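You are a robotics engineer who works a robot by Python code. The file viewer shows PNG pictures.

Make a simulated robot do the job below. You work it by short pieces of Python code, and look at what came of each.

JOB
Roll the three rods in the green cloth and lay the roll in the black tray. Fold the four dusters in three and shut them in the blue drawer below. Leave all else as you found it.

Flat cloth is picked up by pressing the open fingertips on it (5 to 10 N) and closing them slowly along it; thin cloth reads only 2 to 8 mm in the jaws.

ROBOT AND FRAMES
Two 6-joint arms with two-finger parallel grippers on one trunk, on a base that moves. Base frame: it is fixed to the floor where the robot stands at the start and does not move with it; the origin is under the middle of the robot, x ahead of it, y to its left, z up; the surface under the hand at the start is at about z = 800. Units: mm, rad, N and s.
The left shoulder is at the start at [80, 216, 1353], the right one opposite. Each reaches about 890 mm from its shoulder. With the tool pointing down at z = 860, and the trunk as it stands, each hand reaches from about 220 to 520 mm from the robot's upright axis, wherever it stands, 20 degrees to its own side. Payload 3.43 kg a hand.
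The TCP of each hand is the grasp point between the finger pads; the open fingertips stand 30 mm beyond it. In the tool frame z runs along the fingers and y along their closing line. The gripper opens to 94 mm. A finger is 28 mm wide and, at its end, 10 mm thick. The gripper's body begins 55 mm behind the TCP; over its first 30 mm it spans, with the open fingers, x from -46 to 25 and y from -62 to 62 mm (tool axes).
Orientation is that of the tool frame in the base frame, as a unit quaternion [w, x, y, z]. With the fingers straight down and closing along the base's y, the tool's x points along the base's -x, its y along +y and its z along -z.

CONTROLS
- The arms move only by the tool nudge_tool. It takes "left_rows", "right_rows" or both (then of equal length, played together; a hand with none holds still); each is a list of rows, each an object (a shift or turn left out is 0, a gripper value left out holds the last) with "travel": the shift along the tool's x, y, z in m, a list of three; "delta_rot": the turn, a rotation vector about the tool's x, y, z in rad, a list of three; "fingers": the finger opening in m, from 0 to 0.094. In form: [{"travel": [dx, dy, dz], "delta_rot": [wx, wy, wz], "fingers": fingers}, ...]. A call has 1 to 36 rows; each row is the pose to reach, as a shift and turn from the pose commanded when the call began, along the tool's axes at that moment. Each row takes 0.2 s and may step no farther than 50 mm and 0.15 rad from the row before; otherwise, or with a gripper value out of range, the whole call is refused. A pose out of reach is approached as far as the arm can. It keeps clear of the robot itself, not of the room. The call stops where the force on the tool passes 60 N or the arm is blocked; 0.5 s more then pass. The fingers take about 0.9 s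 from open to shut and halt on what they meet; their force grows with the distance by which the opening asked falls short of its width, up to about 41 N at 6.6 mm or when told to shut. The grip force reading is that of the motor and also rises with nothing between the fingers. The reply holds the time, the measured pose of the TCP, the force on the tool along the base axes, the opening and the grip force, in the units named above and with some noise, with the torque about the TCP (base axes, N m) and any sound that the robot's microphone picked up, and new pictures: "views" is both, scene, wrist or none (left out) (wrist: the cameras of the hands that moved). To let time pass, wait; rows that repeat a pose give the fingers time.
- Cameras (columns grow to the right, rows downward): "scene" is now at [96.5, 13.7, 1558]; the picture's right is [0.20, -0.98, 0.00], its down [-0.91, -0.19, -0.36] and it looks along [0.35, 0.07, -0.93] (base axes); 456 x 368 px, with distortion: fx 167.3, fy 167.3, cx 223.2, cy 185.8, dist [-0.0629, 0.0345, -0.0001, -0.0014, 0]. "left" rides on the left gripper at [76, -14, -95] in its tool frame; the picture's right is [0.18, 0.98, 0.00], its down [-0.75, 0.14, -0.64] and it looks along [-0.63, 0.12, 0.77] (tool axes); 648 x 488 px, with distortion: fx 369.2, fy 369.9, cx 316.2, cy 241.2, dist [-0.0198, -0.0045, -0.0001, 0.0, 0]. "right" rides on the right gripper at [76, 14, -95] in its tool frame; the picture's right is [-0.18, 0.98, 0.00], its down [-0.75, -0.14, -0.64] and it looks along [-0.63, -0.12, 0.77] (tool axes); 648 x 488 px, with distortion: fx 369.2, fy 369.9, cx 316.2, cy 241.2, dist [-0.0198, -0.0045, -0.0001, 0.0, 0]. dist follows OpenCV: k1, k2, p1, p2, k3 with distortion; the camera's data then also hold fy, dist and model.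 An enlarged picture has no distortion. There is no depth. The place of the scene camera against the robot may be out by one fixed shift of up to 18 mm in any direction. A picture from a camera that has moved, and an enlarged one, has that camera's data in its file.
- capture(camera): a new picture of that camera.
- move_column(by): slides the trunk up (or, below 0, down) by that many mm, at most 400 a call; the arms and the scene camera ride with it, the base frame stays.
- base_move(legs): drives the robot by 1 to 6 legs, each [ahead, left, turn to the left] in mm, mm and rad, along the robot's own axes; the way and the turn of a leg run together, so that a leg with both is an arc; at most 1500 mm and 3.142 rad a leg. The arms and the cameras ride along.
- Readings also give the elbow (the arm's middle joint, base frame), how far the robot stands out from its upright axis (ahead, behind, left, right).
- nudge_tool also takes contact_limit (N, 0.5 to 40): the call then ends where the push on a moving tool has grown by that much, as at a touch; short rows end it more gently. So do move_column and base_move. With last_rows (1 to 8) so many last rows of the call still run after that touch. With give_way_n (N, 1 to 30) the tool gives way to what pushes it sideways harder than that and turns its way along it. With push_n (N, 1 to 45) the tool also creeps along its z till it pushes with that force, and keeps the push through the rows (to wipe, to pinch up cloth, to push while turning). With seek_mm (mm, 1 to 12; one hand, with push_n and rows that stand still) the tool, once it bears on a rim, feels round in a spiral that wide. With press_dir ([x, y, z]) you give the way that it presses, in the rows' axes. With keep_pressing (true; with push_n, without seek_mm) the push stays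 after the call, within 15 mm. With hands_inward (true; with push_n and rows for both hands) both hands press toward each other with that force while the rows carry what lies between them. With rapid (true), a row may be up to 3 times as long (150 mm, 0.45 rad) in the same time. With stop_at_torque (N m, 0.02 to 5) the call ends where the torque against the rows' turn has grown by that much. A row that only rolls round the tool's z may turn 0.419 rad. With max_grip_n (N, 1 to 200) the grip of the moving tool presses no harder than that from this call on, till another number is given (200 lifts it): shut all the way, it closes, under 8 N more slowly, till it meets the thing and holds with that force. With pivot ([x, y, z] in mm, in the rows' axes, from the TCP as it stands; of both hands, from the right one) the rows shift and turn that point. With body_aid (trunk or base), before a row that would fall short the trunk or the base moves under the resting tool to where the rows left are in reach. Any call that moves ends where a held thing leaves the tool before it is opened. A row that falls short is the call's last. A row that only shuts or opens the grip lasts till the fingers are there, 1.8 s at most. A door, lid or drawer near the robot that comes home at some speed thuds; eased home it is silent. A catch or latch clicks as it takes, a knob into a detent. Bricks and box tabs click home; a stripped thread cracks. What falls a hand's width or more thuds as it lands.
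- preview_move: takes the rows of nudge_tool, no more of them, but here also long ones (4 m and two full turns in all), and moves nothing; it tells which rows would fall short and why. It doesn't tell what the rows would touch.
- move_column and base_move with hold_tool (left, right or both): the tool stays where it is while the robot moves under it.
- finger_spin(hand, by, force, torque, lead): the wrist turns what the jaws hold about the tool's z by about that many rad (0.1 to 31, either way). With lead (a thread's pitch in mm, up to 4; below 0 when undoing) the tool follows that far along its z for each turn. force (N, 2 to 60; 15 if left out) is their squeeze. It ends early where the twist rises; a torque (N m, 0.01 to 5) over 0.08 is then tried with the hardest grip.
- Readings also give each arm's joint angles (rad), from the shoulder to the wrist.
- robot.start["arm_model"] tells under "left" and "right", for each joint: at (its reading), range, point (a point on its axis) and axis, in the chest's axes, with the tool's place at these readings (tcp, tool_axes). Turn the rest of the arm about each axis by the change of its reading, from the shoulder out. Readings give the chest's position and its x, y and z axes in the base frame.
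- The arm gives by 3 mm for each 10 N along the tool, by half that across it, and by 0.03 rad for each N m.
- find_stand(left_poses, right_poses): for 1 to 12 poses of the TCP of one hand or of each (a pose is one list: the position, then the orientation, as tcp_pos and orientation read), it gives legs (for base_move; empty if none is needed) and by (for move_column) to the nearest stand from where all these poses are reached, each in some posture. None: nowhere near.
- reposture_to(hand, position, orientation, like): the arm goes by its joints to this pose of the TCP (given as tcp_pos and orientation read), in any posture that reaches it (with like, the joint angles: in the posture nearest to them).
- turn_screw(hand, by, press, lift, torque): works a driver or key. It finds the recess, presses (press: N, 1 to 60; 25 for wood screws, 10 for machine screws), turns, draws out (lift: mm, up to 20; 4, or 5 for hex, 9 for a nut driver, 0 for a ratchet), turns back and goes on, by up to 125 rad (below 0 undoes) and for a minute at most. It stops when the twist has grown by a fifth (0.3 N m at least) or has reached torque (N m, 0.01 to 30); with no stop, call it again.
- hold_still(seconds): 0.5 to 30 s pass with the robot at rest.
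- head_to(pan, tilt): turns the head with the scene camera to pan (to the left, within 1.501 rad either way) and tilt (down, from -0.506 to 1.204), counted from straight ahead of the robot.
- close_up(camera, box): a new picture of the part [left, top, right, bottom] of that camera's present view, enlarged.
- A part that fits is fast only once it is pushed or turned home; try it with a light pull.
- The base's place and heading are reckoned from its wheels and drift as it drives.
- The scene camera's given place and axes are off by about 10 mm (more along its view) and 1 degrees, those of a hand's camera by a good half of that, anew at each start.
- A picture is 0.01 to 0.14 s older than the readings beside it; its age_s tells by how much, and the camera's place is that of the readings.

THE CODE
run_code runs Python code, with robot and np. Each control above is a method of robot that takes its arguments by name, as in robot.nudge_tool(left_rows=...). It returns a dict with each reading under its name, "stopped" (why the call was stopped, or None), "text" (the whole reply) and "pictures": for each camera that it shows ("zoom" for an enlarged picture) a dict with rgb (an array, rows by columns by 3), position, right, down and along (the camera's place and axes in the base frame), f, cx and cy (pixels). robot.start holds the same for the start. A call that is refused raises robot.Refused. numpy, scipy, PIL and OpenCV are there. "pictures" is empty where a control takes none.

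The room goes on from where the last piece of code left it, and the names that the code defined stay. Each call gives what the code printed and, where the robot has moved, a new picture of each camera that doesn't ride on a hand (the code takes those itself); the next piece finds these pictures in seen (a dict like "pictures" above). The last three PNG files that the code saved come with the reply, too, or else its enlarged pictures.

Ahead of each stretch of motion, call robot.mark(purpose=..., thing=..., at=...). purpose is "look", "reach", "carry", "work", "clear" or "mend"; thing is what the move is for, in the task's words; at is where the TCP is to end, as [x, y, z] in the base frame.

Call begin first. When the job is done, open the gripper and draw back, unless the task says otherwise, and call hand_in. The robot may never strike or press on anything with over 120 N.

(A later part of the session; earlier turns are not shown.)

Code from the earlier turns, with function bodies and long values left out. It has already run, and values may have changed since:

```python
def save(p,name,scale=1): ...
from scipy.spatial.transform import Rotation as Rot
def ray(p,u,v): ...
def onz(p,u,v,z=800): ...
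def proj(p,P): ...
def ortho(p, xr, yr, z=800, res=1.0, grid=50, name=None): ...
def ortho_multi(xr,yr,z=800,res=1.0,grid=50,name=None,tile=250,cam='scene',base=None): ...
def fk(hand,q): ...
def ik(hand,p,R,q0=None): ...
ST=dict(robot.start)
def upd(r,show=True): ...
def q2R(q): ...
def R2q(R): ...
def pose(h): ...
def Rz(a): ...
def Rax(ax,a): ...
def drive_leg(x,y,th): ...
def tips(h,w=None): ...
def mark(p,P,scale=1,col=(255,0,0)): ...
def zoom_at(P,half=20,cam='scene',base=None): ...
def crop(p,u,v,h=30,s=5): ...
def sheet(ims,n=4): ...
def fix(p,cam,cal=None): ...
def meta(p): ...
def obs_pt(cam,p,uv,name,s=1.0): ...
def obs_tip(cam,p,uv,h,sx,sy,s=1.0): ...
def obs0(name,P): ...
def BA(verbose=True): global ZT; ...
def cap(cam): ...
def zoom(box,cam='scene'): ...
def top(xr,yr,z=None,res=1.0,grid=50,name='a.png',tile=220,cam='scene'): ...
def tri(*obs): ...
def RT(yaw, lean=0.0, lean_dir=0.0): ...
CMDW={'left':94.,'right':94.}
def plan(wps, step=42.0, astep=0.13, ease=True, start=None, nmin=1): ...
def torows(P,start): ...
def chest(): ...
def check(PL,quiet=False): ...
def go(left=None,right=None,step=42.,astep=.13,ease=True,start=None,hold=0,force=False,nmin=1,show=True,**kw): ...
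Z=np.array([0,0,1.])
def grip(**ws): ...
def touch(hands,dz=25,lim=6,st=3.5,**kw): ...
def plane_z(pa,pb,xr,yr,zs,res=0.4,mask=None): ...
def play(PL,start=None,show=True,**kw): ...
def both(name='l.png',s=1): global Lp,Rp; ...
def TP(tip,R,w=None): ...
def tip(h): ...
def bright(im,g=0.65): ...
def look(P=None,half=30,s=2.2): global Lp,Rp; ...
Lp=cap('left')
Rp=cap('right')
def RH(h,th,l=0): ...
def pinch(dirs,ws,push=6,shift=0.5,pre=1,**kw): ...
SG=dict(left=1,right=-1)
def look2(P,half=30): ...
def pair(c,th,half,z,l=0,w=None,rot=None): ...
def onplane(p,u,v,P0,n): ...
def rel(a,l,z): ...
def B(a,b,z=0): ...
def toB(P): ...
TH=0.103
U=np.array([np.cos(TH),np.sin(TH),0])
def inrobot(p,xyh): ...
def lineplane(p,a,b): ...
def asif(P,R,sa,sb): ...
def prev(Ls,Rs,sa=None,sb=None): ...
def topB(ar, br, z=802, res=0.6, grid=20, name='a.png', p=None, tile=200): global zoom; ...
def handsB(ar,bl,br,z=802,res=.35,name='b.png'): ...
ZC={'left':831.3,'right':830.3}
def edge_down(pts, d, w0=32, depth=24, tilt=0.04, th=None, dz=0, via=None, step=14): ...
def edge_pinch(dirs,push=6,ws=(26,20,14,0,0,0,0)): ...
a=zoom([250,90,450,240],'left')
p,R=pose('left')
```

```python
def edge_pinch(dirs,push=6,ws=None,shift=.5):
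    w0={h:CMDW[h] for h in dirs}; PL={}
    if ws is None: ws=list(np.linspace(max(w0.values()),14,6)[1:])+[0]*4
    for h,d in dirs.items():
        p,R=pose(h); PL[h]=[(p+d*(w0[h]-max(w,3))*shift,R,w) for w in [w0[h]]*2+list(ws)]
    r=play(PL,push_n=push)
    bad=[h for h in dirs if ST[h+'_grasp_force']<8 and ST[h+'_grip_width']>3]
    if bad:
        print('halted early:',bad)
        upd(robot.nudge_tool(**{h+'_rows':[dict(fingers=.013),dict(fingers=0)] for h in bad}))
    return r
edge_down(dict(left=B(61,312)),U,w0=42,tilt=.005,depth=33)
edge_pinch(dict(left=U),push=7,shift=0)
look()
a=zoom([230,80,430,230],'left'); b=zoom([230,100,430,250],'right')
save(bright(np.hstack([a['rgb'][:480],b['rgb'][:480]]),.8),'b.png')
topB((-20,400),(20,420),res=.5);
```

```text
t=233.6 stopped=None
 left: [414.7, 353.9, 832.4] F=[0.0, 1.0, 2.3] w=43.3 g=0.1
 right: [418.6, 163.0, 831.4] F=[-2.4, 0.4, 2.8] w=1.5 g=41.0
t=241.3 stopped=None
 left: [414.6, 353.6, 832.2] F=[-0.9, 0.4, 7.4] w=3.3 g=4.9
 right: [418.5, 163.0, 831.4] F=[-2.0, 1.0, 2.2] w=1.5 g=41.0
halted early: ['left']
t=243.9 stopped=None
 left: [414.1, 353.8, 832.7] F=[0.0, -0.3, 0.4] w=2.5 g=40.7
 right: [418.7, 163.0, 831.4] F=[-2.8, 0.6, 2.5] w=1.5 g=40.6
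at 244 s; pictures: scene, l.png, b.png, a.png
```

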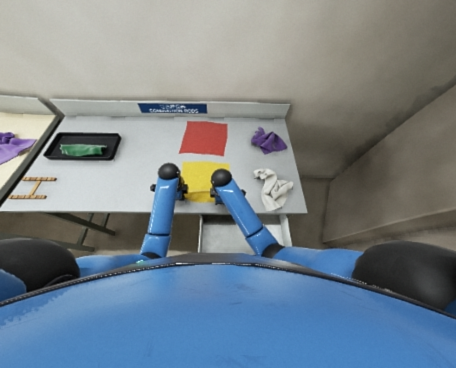

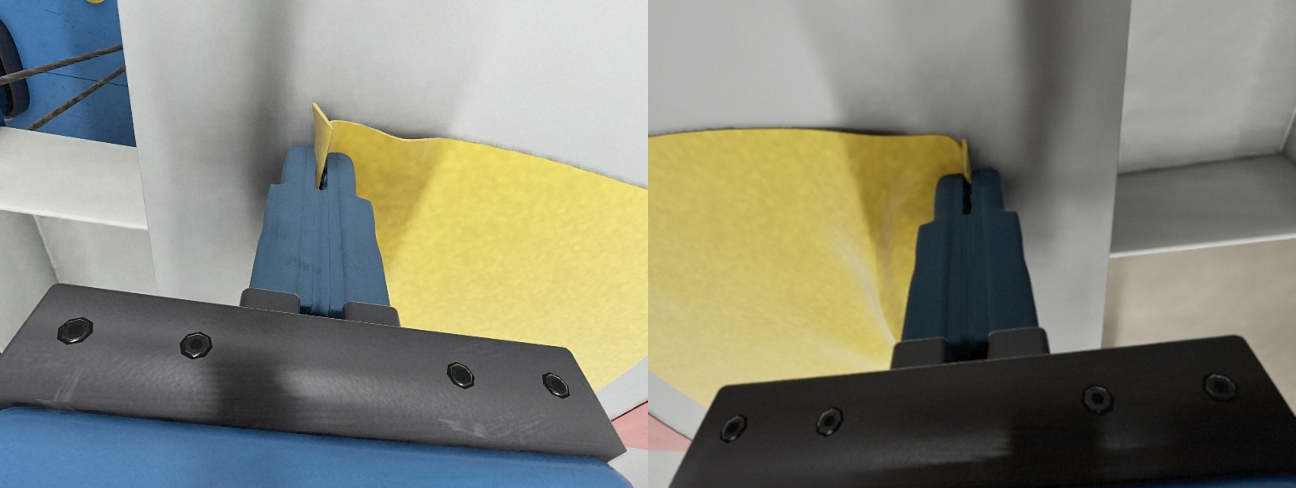

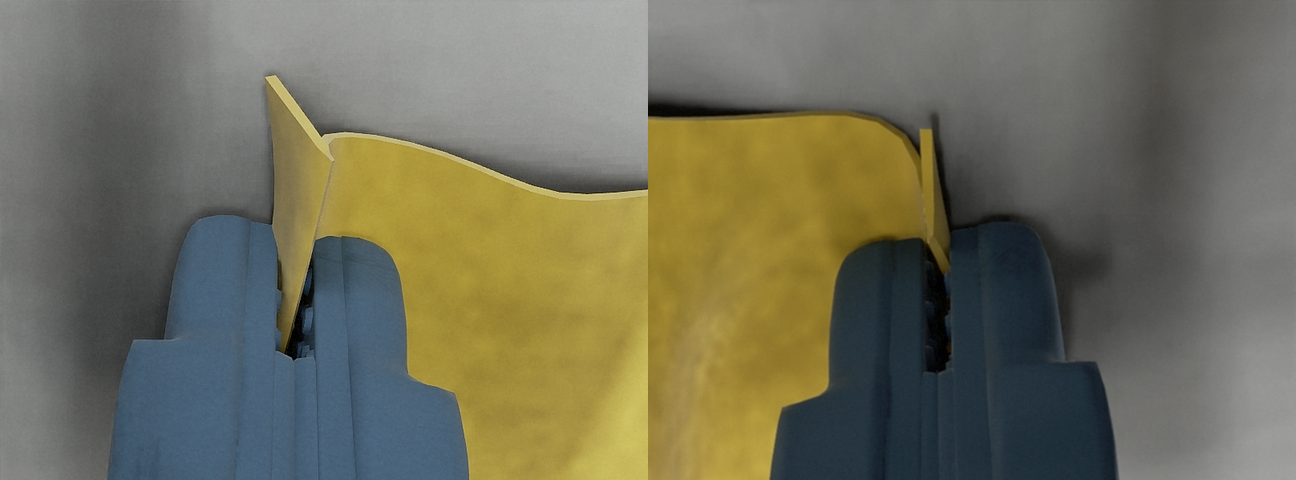

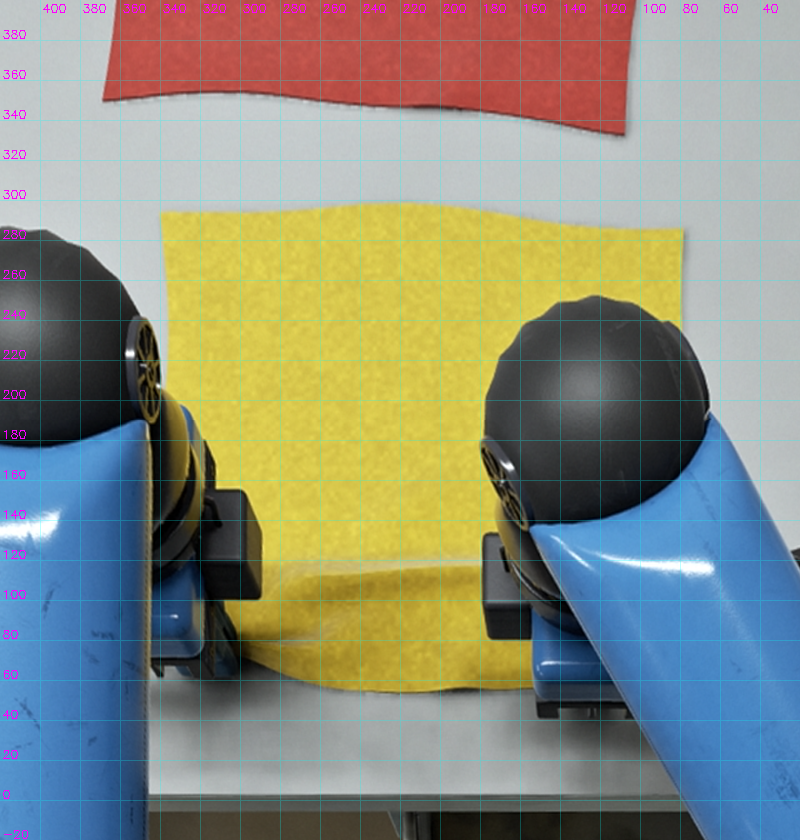

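```python
def fold_wps(h,f,e,b=None,lean_end=0.,th=None,zend=9,out=2):
    # from the present fingertip over the fold line a=f to a=e (bench axes)
    t=toB(tip(h)); s=np.sign(e-t[0]); r=abs(e-f); b=t[1] if b is None else b; th=TH if th is None else th
    a0=t[0]; W=[]
    for k,(ca,cz) in enumerate([(-.88,.42),(-.55,.80),(0,.97),(.55,.75),(.88,.40),(1,None)]):
        a=f+s*r*ca
        if k==0 and s*(a-a0)<2: a=a0+s*2
        z=zend if cz is None else max(cz*r,zend+4); fr=(k+1)/6
        lean=lean_end*fr+(.07*np.sin(np.pi*fr) if s>0 else 0)
        W.append(TP(B(a,t[1]+(b-t[1])*fr+SG[h]*out*min(1,2*fr),802+z),RH(h,th,lean),0))
    return W
robot.mark(purpose='work',thing='yellow duster',at=B(160,314,841).round().tolist())
go(left=fold_wps('left',115,161,b=316),right=fold_wps('right',107,169,b=118),step=20)
look()
topB((-20,400),(20,420),res=.5);
```

```text
t=246.4 stopped=None
 left: [501.4, 368.4, 838.4] F=[0.7, -3.2, 0.1] w=2.5 g=41.2
 right: [530.1, 170.0, 841.5] F=[-2.7, 5.2, -0.6] w=1.5 g=40.9
at 246 s; pictures: scene, l.png, a.png
```

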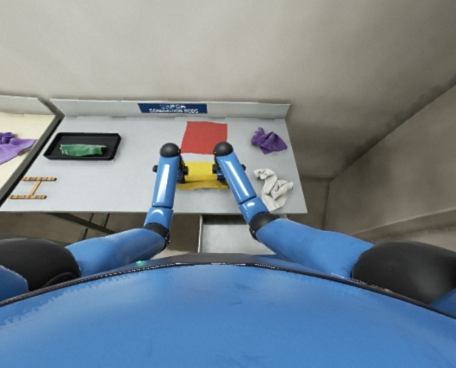

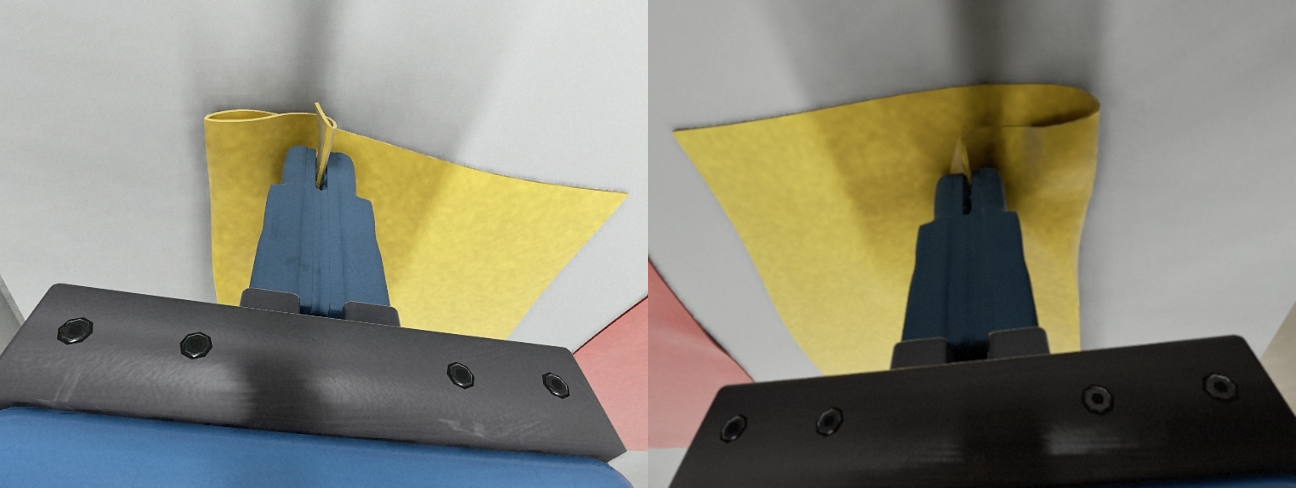

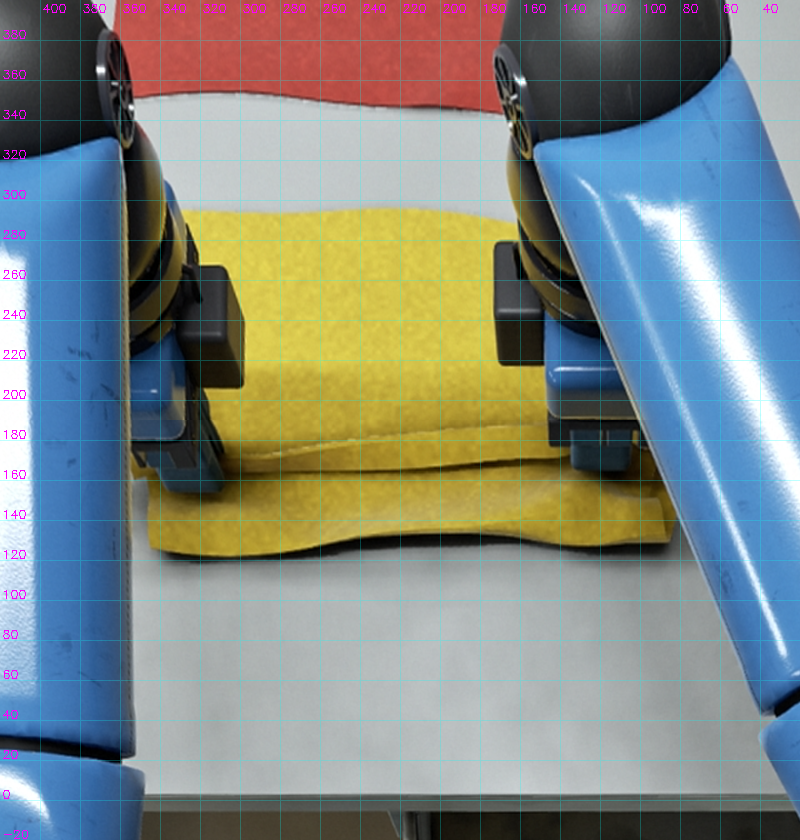

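```python
def release_rows(hs,s,zs=6,th=None,lean0=0.,n_sweep=38,out=-2):
    th=TH if th is None else th; d=np.array([np.cos(th),np.sin(th),0])*s; v=np.array([-np.sin(th),np.cos(th),0]); PL={}
    for h in hs:
        t=tip(h); z0=t[2]; t=t*[1,1,0]
        seq=[(3,z0,lean0,14),(9,(z0+802+zs)/2,lean0*.6,26),(16,802+zs,lean0*.3,36),(16+n_sweep*.35,802+zs,0,36),(16+n_sweep*.7,802+zs,0,36),(16+n_sweep,803+zs,0,36),(24+n_sweep,815+zs,0,38)]
        PL[h]=[TP(t+d*u+v*SG[h]*out+Z*z,RH(h,th,l),w) for u,z,l,w in seq]
    return PL
def chain(PL,wps,**kw):
    # append a planned path to given rows
    st={h:PL[h][-1][:2] for h in PL}; old=dict(CMDW)
    for h in PL: CMDW[h]=PL[h][-1][2]
    P2=plan(wps,start=st,**kw); CMDW.update(old)
    return {h:PL[h]+P2[h] for h in PL}
PL=release_rows(('left','right'),+1)
PL=chain(PL,dict(left=[(B(278,314,858),RH('left',TH),42)],right=[(B(270,116,858),RH('right',TH),42)]),step=25)
robot.mark(purpose='reach',thing='far edge of the yellow duster',at=B(280,314,832).round().tolist())
print(check(PL)); play(PL)
look(); handsB((100,330),(230,410),(30,210),res=.4)
topB((60,400),(20,420),res=.5);
```

```text
True
t=249.1 stopped=None
 left: [617.0, 378.6, 856.7] F=[-1.0, -0.7, -0.3] w=41.2 g=0.0
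 right: [629.6, 177.2, 856.6] F=[-1.0, 0.8, -1.3] w=41.5 g=0.1
at 249 s; pictures: scene, l.png, b.png, a.png
```

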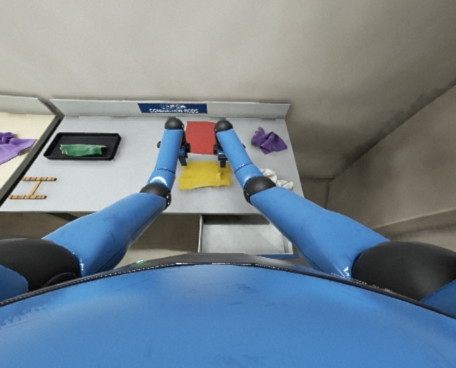

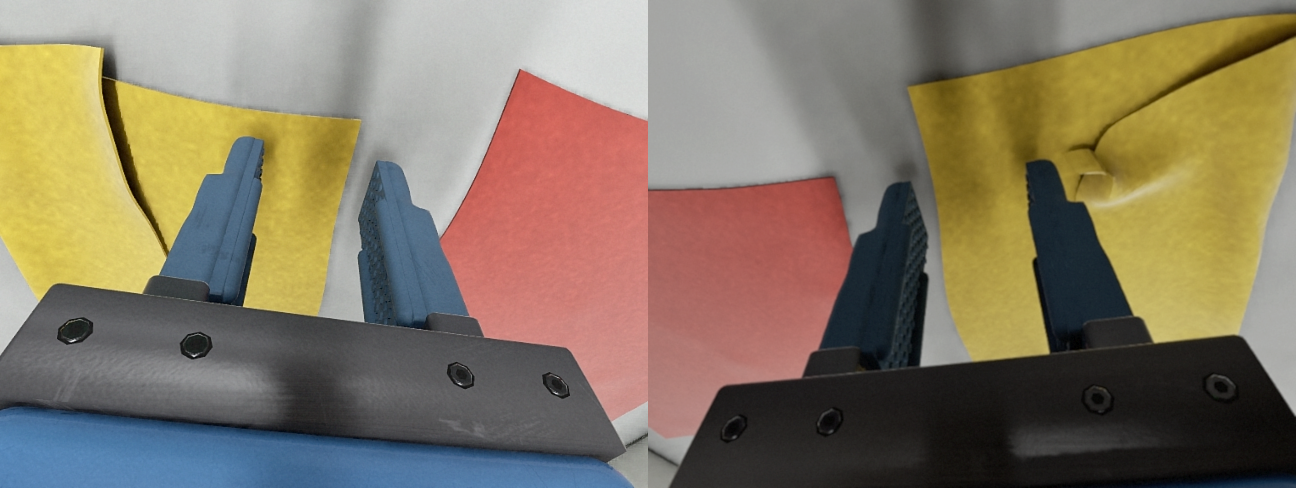

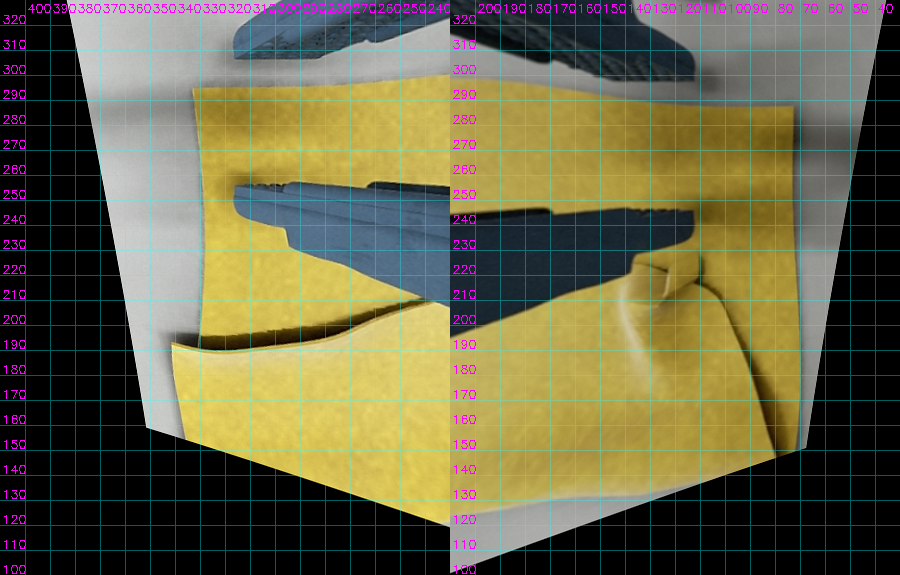

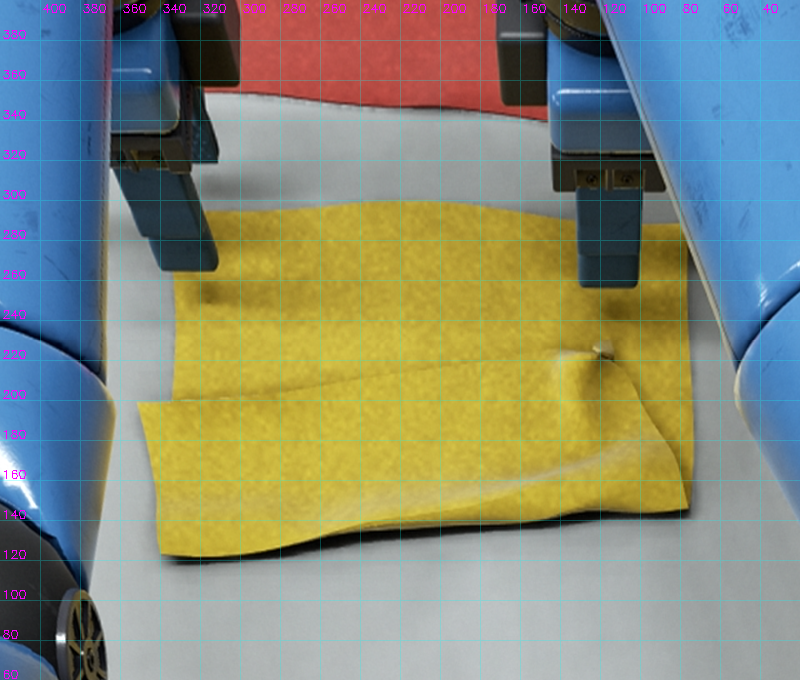

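```python
b=zoom([360,90,560,240],'right'); save(bright(b['rgb'],.7),'b.png',1.6)
z=zoom_at(B(200,130,805),14); save(bright(z['rgb'],.9),'a.png',2)
```

```text
at 249 s; pictures: b.png, a.png
```

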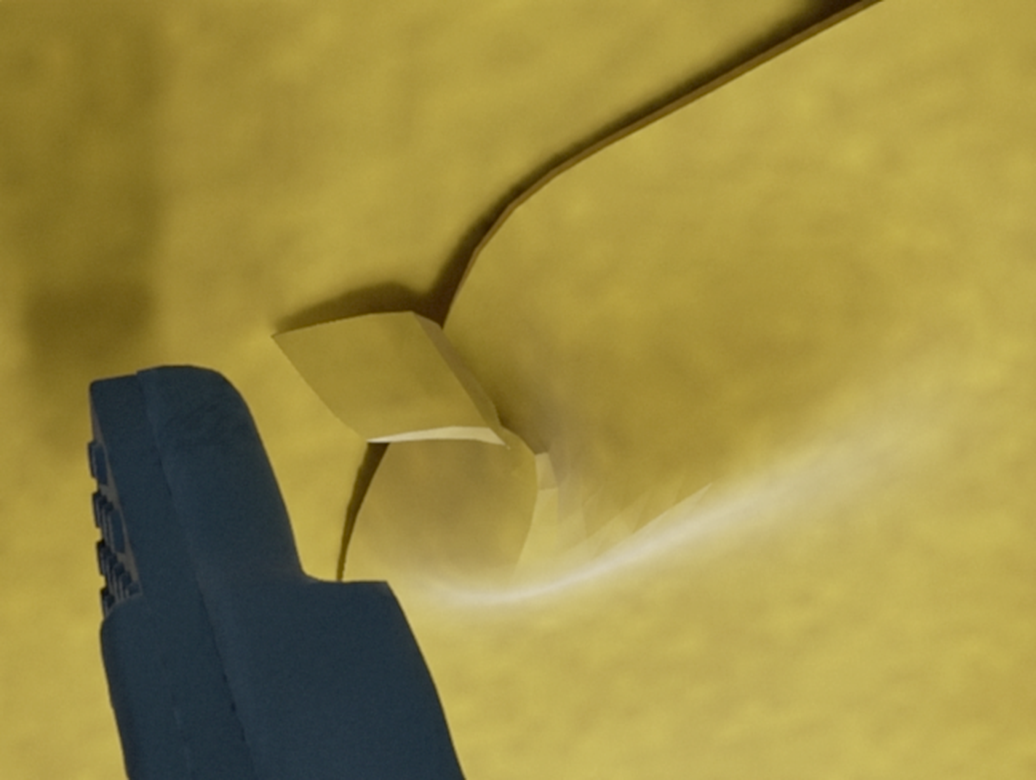

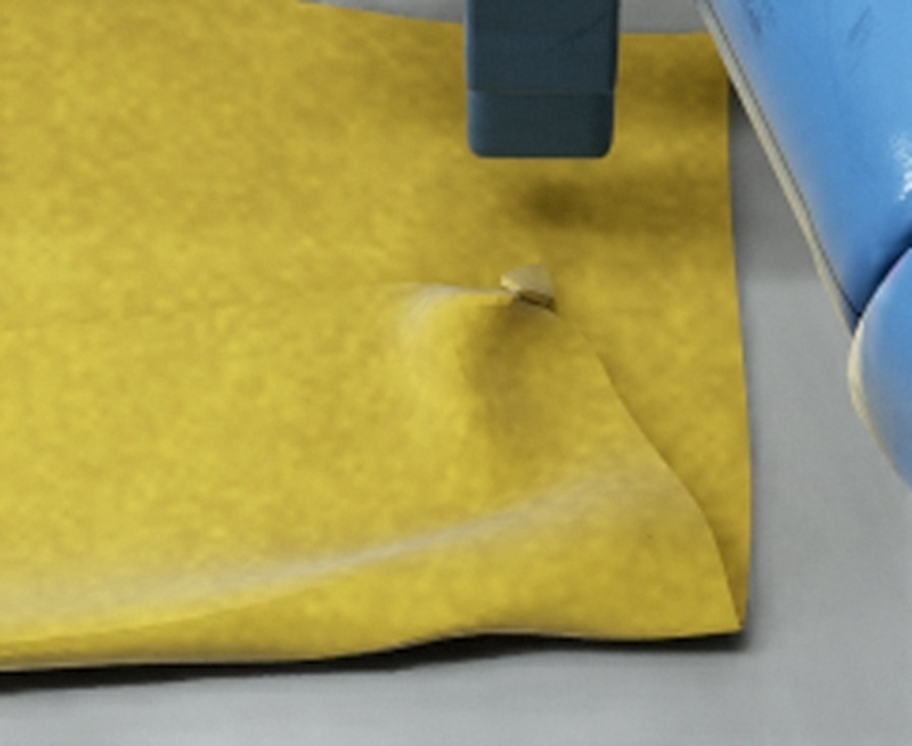

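```python
robot.mark(purpose='mend',thing='yellow duster',at=B(228,108,835).round().tolist())
Rr=RH('right',TH)
go(right=[(B(267,124,835),Rr,42),(B(245,118,834.5),Rr,42),(B(224,106,834.5),Rr,42),(B(226,106,850),Rr,42),(B(268,116,858),Rr,42)],step=9)
look(); handsB((100,330),(230,410),(30,210),res=.4)
topB((60,400),(20,420),res=.5);
```

```text
t=252.7 stopped=None
 left: [617.0, 378.5, 856.8] F=[-1.1, -0.6, -0.3] w=41.2 g=0.0
 right: [628.2, 178.5, 858.2] F=[-3.2, 0.4, 0.5] w=41.5 g=0.0
at 253 s; pictures: scene, l.png, b.png, a.png
```

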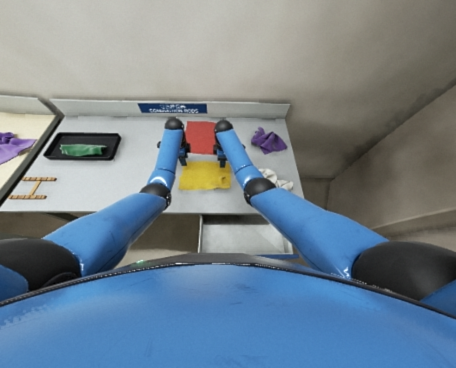

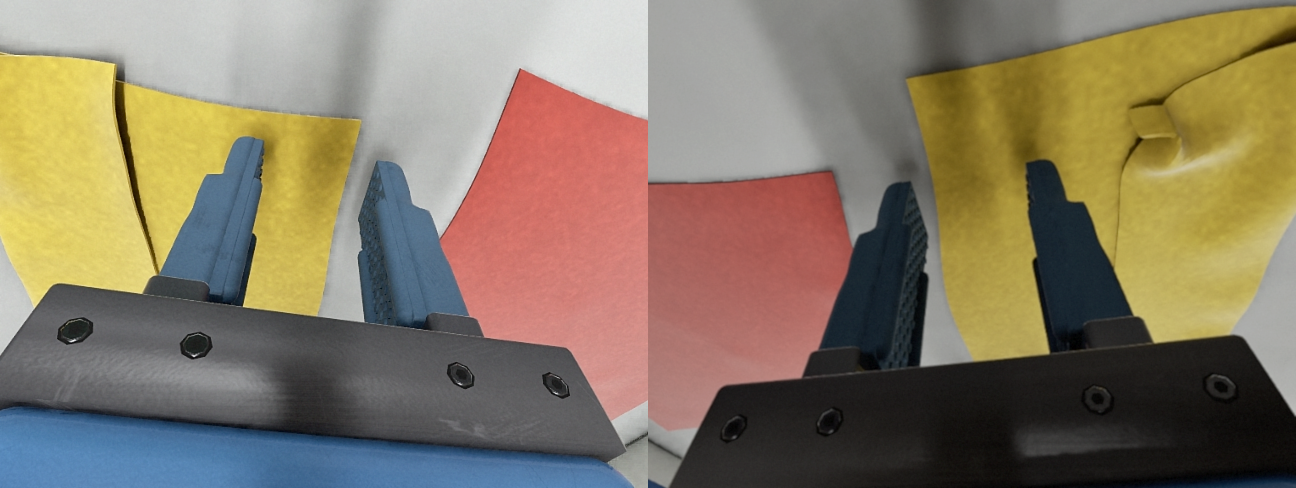

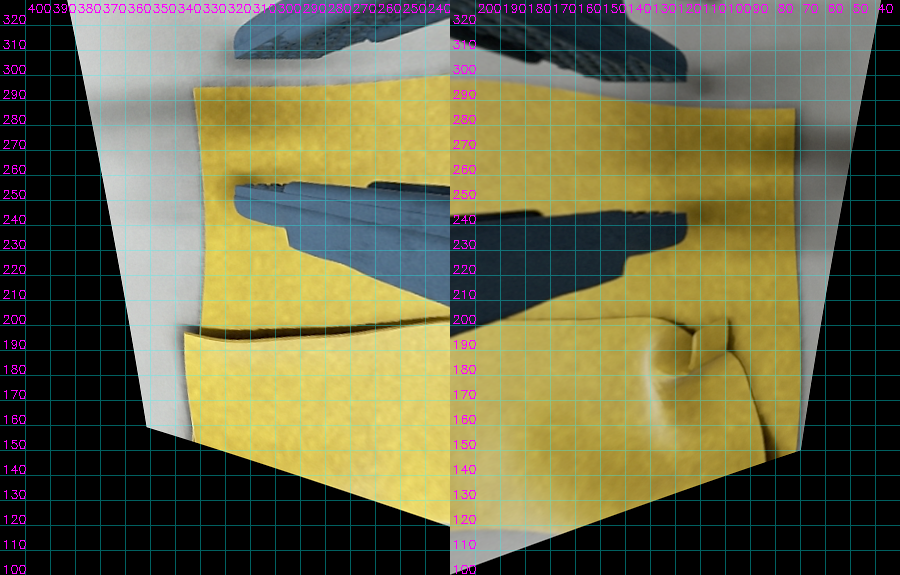

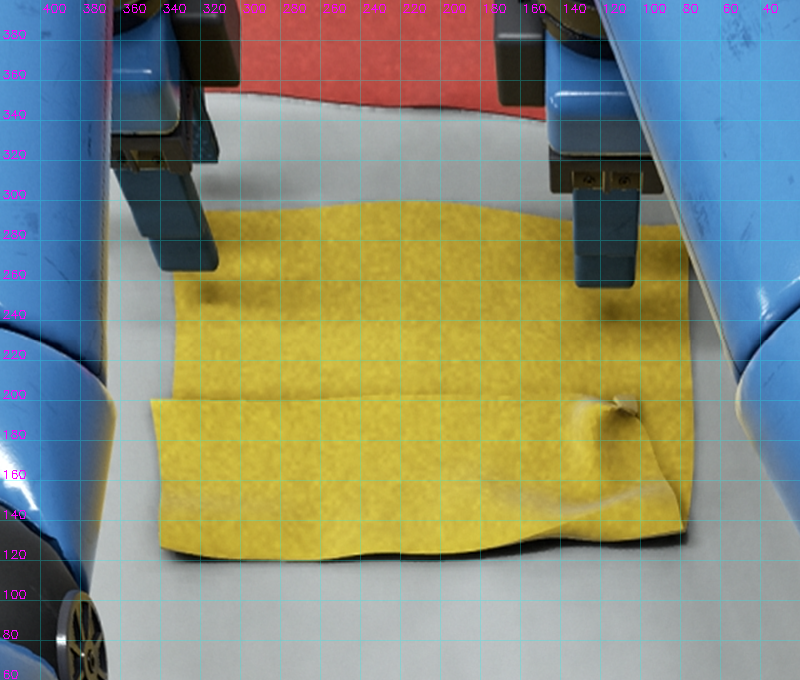

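```python
def edge_pinch(dirs,push=7,shift=.15,wend=13,dw=4.,shut=True):
    w0={h:CMDW[h] for h in dirs}; PL={}; W0=max(w0.values()); n=int(np.ceil((W0-wend)/dw))
    for h,d in dirs.items():
        p,R=pose(h); ws=[w0[h]]*2+list(np.linspace(w0[h],wend,n+1)[1:])+[wend]
        PL[h]=[(p+d*(w0[h]-w)*shift,R,w) for w in ws]
    play(PL,push_n=push,show=False)
    if shut: return grip(**{h:0 for h in dirs})
def tipzoom(name='b.png'):
    a=zoom([220,70,440,235],'left'); b=zoom([220,90,440,255],'right')
    save(bright(np.hstack([a['rgb'][:480],b['rgb'][:480]]),.8),name)
edge_down(dict(left=B(295.5,293),right=B(289,119)),-U,w0=40,tilt=.01,depth=32)
robot.mark(purpose='work',thing='far edge of the yellow duster',at=B(279,293,832).round().tolist())
edge_pinch(dict(left=-U,right=-U))
look(); tipzoom()
topB((60,400),(20,420),res=.5);
```

```text
t=254.0 stopped=None
 left: [626.1, 356.2, 832.0] F=[0.1, 0.4, 0.8] w=41.1 g=0.0
 right: [636.8, 183.7, 830.8] F=[-0.9, 2.0, 0.6] w=41.5 g=0.1
t=262.0 stopped=None
 left: [621.2, 355.4, 832.1] F=[0.3, 0.9, 6.3] w=2.9 g=7.3
 right: [632.4, 183.6, 831.0] F=[-3.7, 0.6, 7.9] w=2.5 g=40.7
at 262 s; pictures: scene, l.png, b.png, a.png
```

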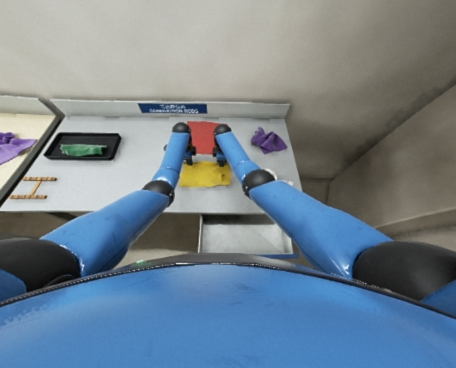

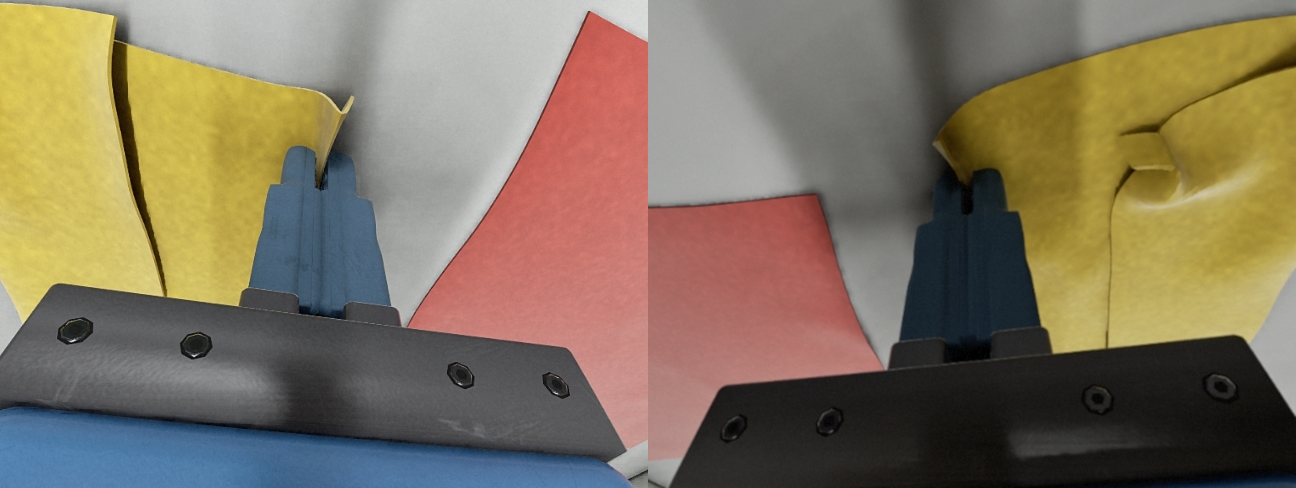

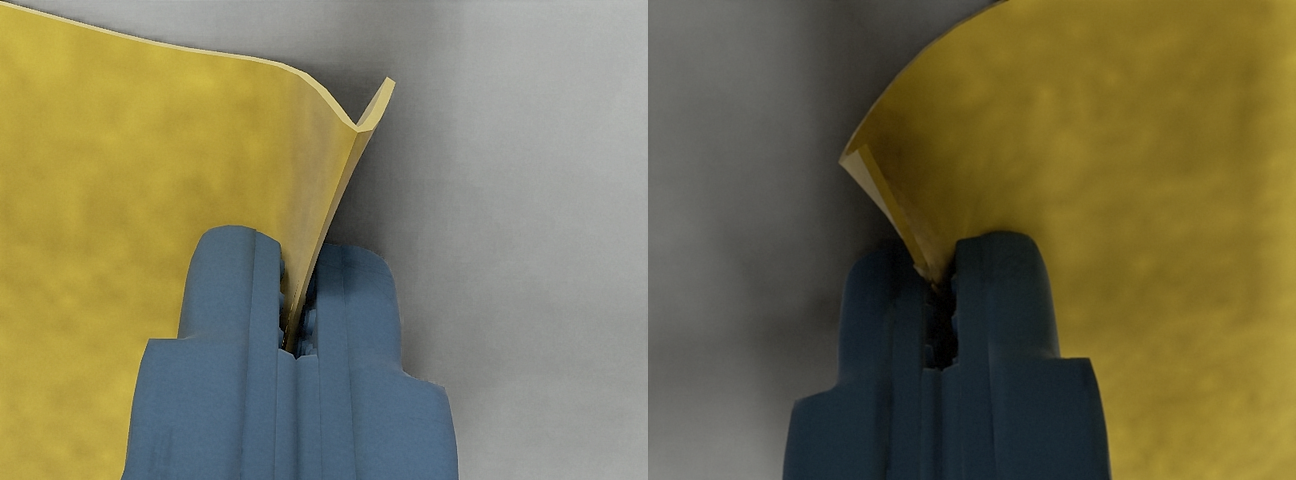

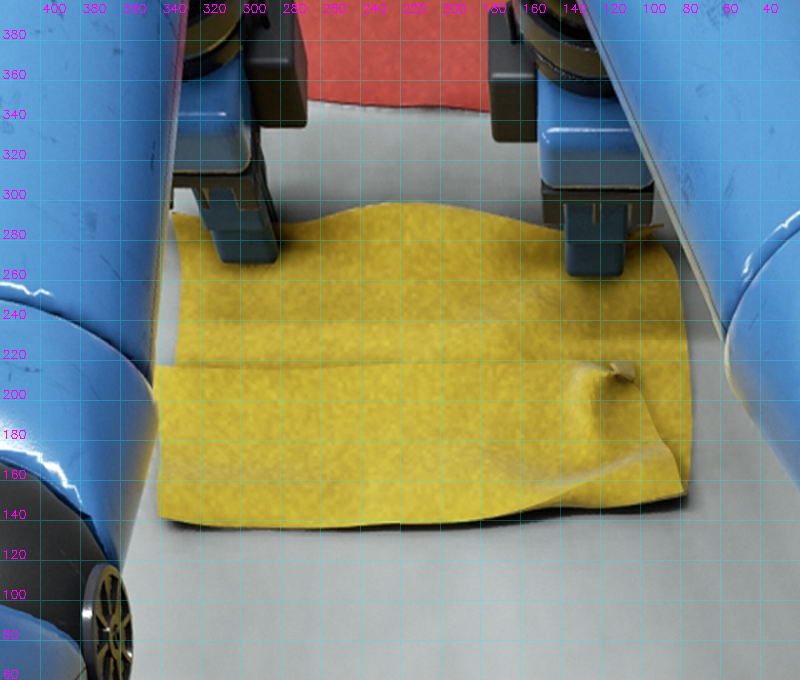

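```python
robot.mark(purpose='work',thing='yellow duster',at=B(160,293,843).round().tolist())
go(left=fold_wps('left',224,174,lean_end=.45,zend=15,out=1),right=fold_wps('right',224,179,lean_end=.45,zend=15,out=1),step=20)
look()
topB((60,400),(20,420),res=.5,z=806);
```

```text
t=264.3 stopped=None
 left: [504.7, 345.0, 841.2] F=[-0.5, -1.3, 0.5] w=2.9 g=6.9
 right: [525.7, 171.1, 839.7] F=[-2.0, 0.2, -1.5] w=2.5 g=40.6
at 264 s; pictures: scene, l.png, a.png
```

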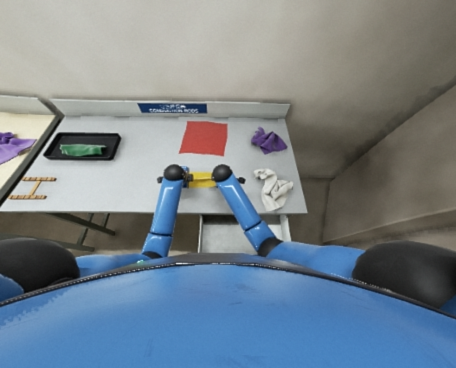

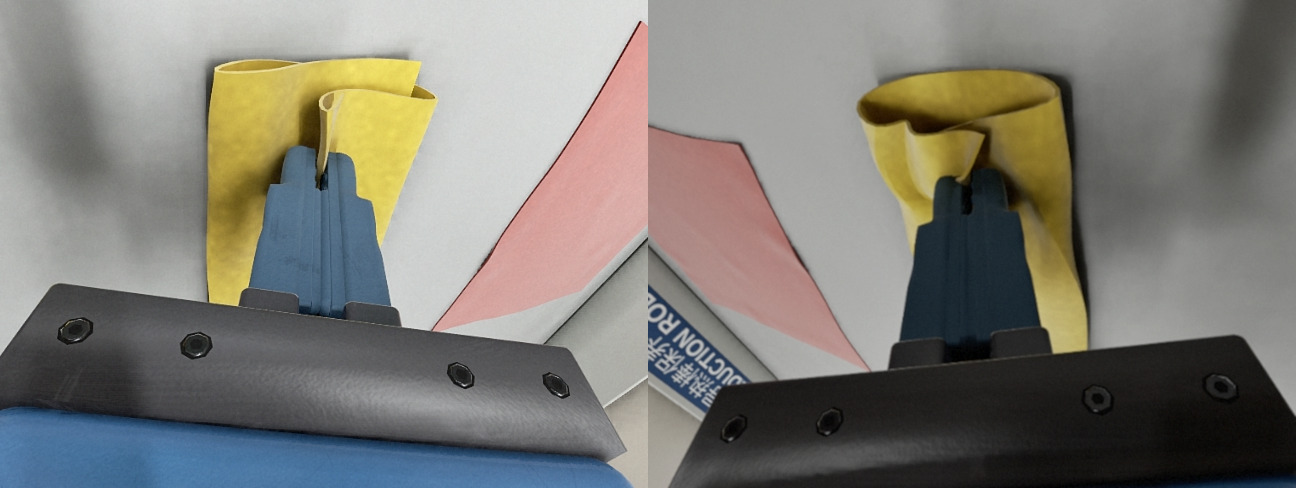

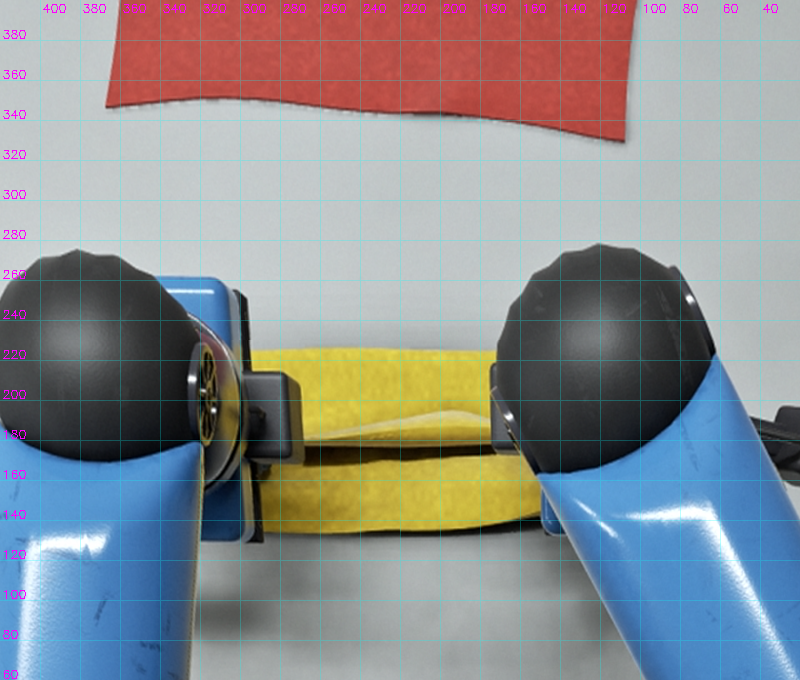

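```python
def release_rows(hs,s,zs=6,th=None,lean0=0.,n_sweep=30,out=-1):
    th=TH if th is None else th; d=np.array([np.cos(th),np.sin(th),0])*s; v=np.array([-np.sin(th),np.cos(th),0]); PL={}
    for h in hs:
        t=tip(h); z0=t[2]; t=t*[1,1,0]; zz=802+zs
        seq=[(1,z0,lean0*.85,14),(4,z0,lean0*.6,26),(10,(z0+zz)/2,lean0*.33,36),(18,zz,lean0*.1,36),(18+n_sweep*.33,zz,0,36),(18+n_sweep*.66,zz,0,36),(18+n_sweep,zz+3,0,36),(24+n_sweep,zz+16,0,38)]
        PL[h]=[TP(t+d*u+v*SG[h]*out+Z*z,RH(h,th,l),w) for u,z,l,w in seq]
    return PL
PL=release_rows(('left','right'),-1,zs=11,lean0=.45)
robot.mark(purpose='clear',thing='yellow duster',at=B(150,330,868).round().tolist())
PL=chain(PL,dict(left=[(B(135,315,872),RT(TH-1.1,.08,TH),42),(B(176,325,872),RT(TH,.06,TH),44)],right=[(B(140,100,872),RT(TH+1.1,.08,TH),42),(B(182,85,872),RT(TH,.06,TH),44)]),step=25)
print(check(PL)); play(PL)
look(); handsB((100,270),(240,400),(20,180),res=.3,z=805)
topB((60,300),(20,420),res=.5,z=806);
```

```text
True
t=269.3 stopped=None
 left: [514.2, 377.6, 871.0] F=[-1.1, -0.4, -1.5] w=42.4 g=0.0
 right: [546.4, 138.9, 872.3] F=[-1.6, 0.1, -1.2] w=42.1 g=0.1
at 269 s; pictures: scene, l.png, b.png, a.png
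```

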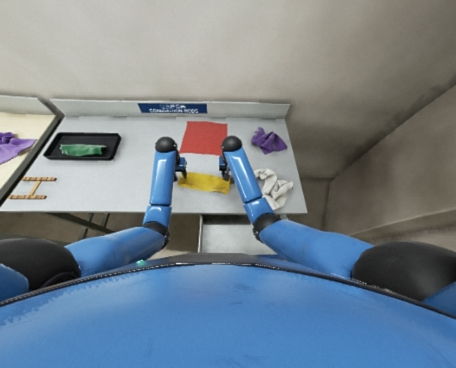

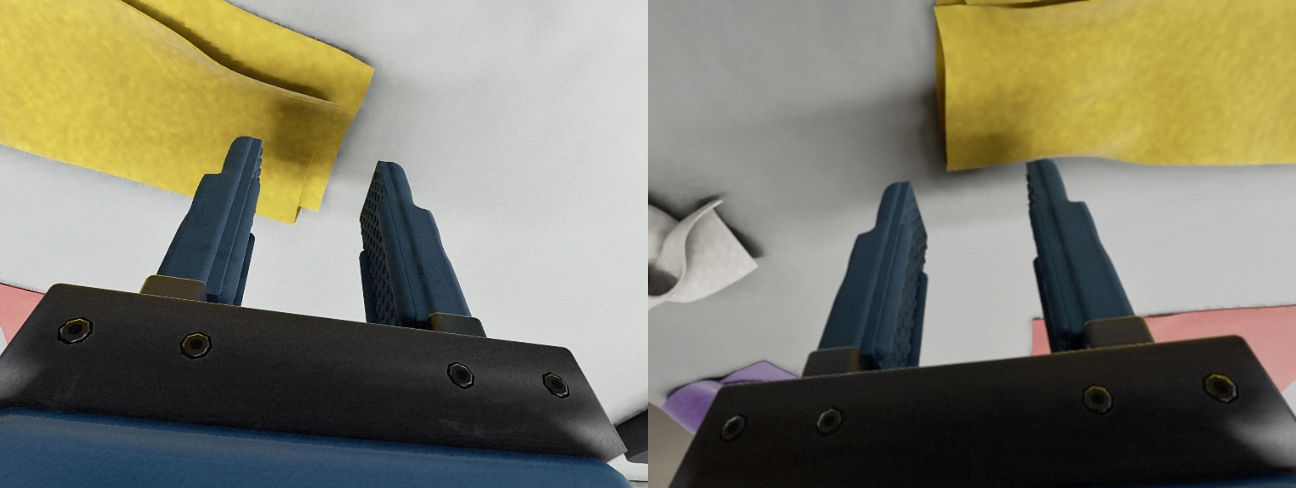

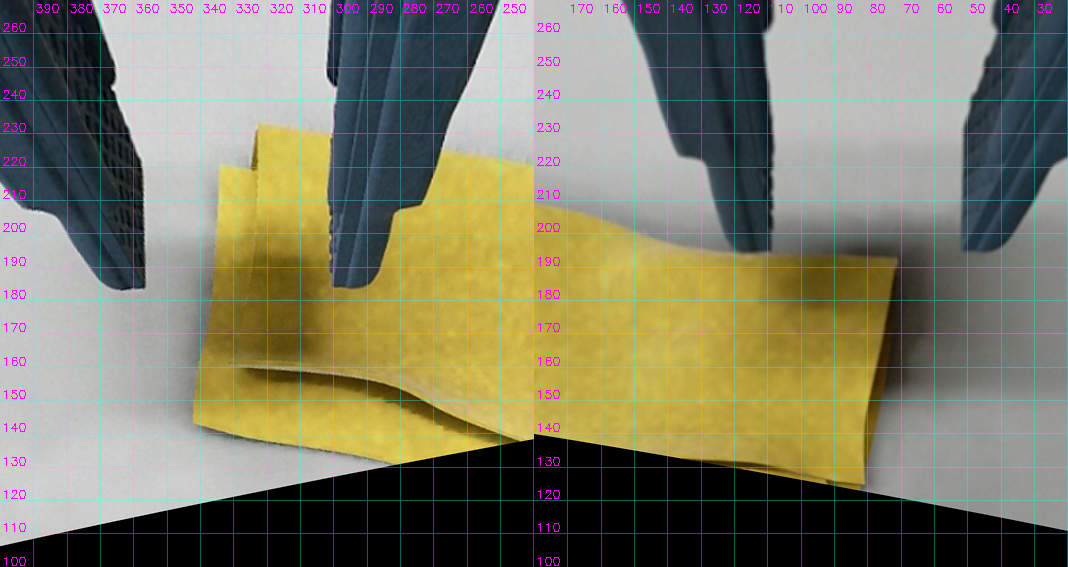

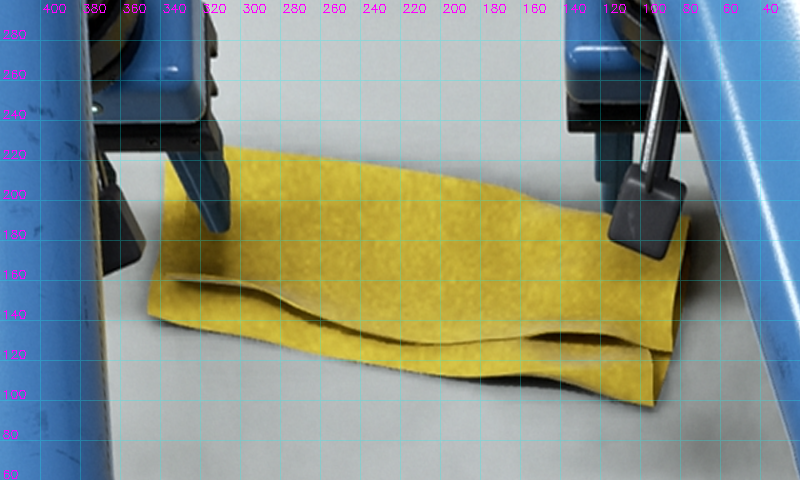

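```python
def end_down(cL,cR,w0=52,tilt=.07,dz=2.0,step=16):
    d=(cL-cR)*[1,1,0]; d/=np.linalg.norm(d); th=np.arctan2(d[1],d[0])-np.pi/2
    W={'left':[TP(cL*[1,1,0]+Z*(ZC['left']-30+dz),RT(th,tilt,th-np.pi/2),w0)],'right':[TP(cR*[1,1,0]+Z*(ZC['right']-30+dz),RT(th,tilt,th+np.pi/2),w0)]}
    for h in W: W[h]=[(W[h][0][0]+Z*16,W[h][0][1],w0)]+W[h]
    go(**W,step=step); return d,th
robot.mark(purpose='reach',thing='folded yellow duster',at=B(188,315,833).round().tolist())
dS,thS=end_down(B(188,315),B(155,96))
look(); a=np.hstack([Lp['rgb'],Rp['rgb']]); save(bright(a,.8),'c.png')
robot.mark(purpose='work',thing='folded yellow duster',at=B(185,296,833).round().tolist())
edge_pinch(dict(left=-dS,right=dS),shift=.5,shut=False)
look(); tipzoom()
```

```text
t=270.7 stopped=None
 left: [528.5, 371.1, 833.8] F=[0.2, 0.4, 0.5] w=51.0 g=0.0
 right: [517.9, 146.1, 832.7] F=[-1.1, 1.3, 0.7] w=51.1 g=0.1
  >> ['stopped in row 13 (right hand): the held thing left the tool; the commanded pose is now the measured one']
at 274 s; pictures: scene, c.png, l.png, b.png
```

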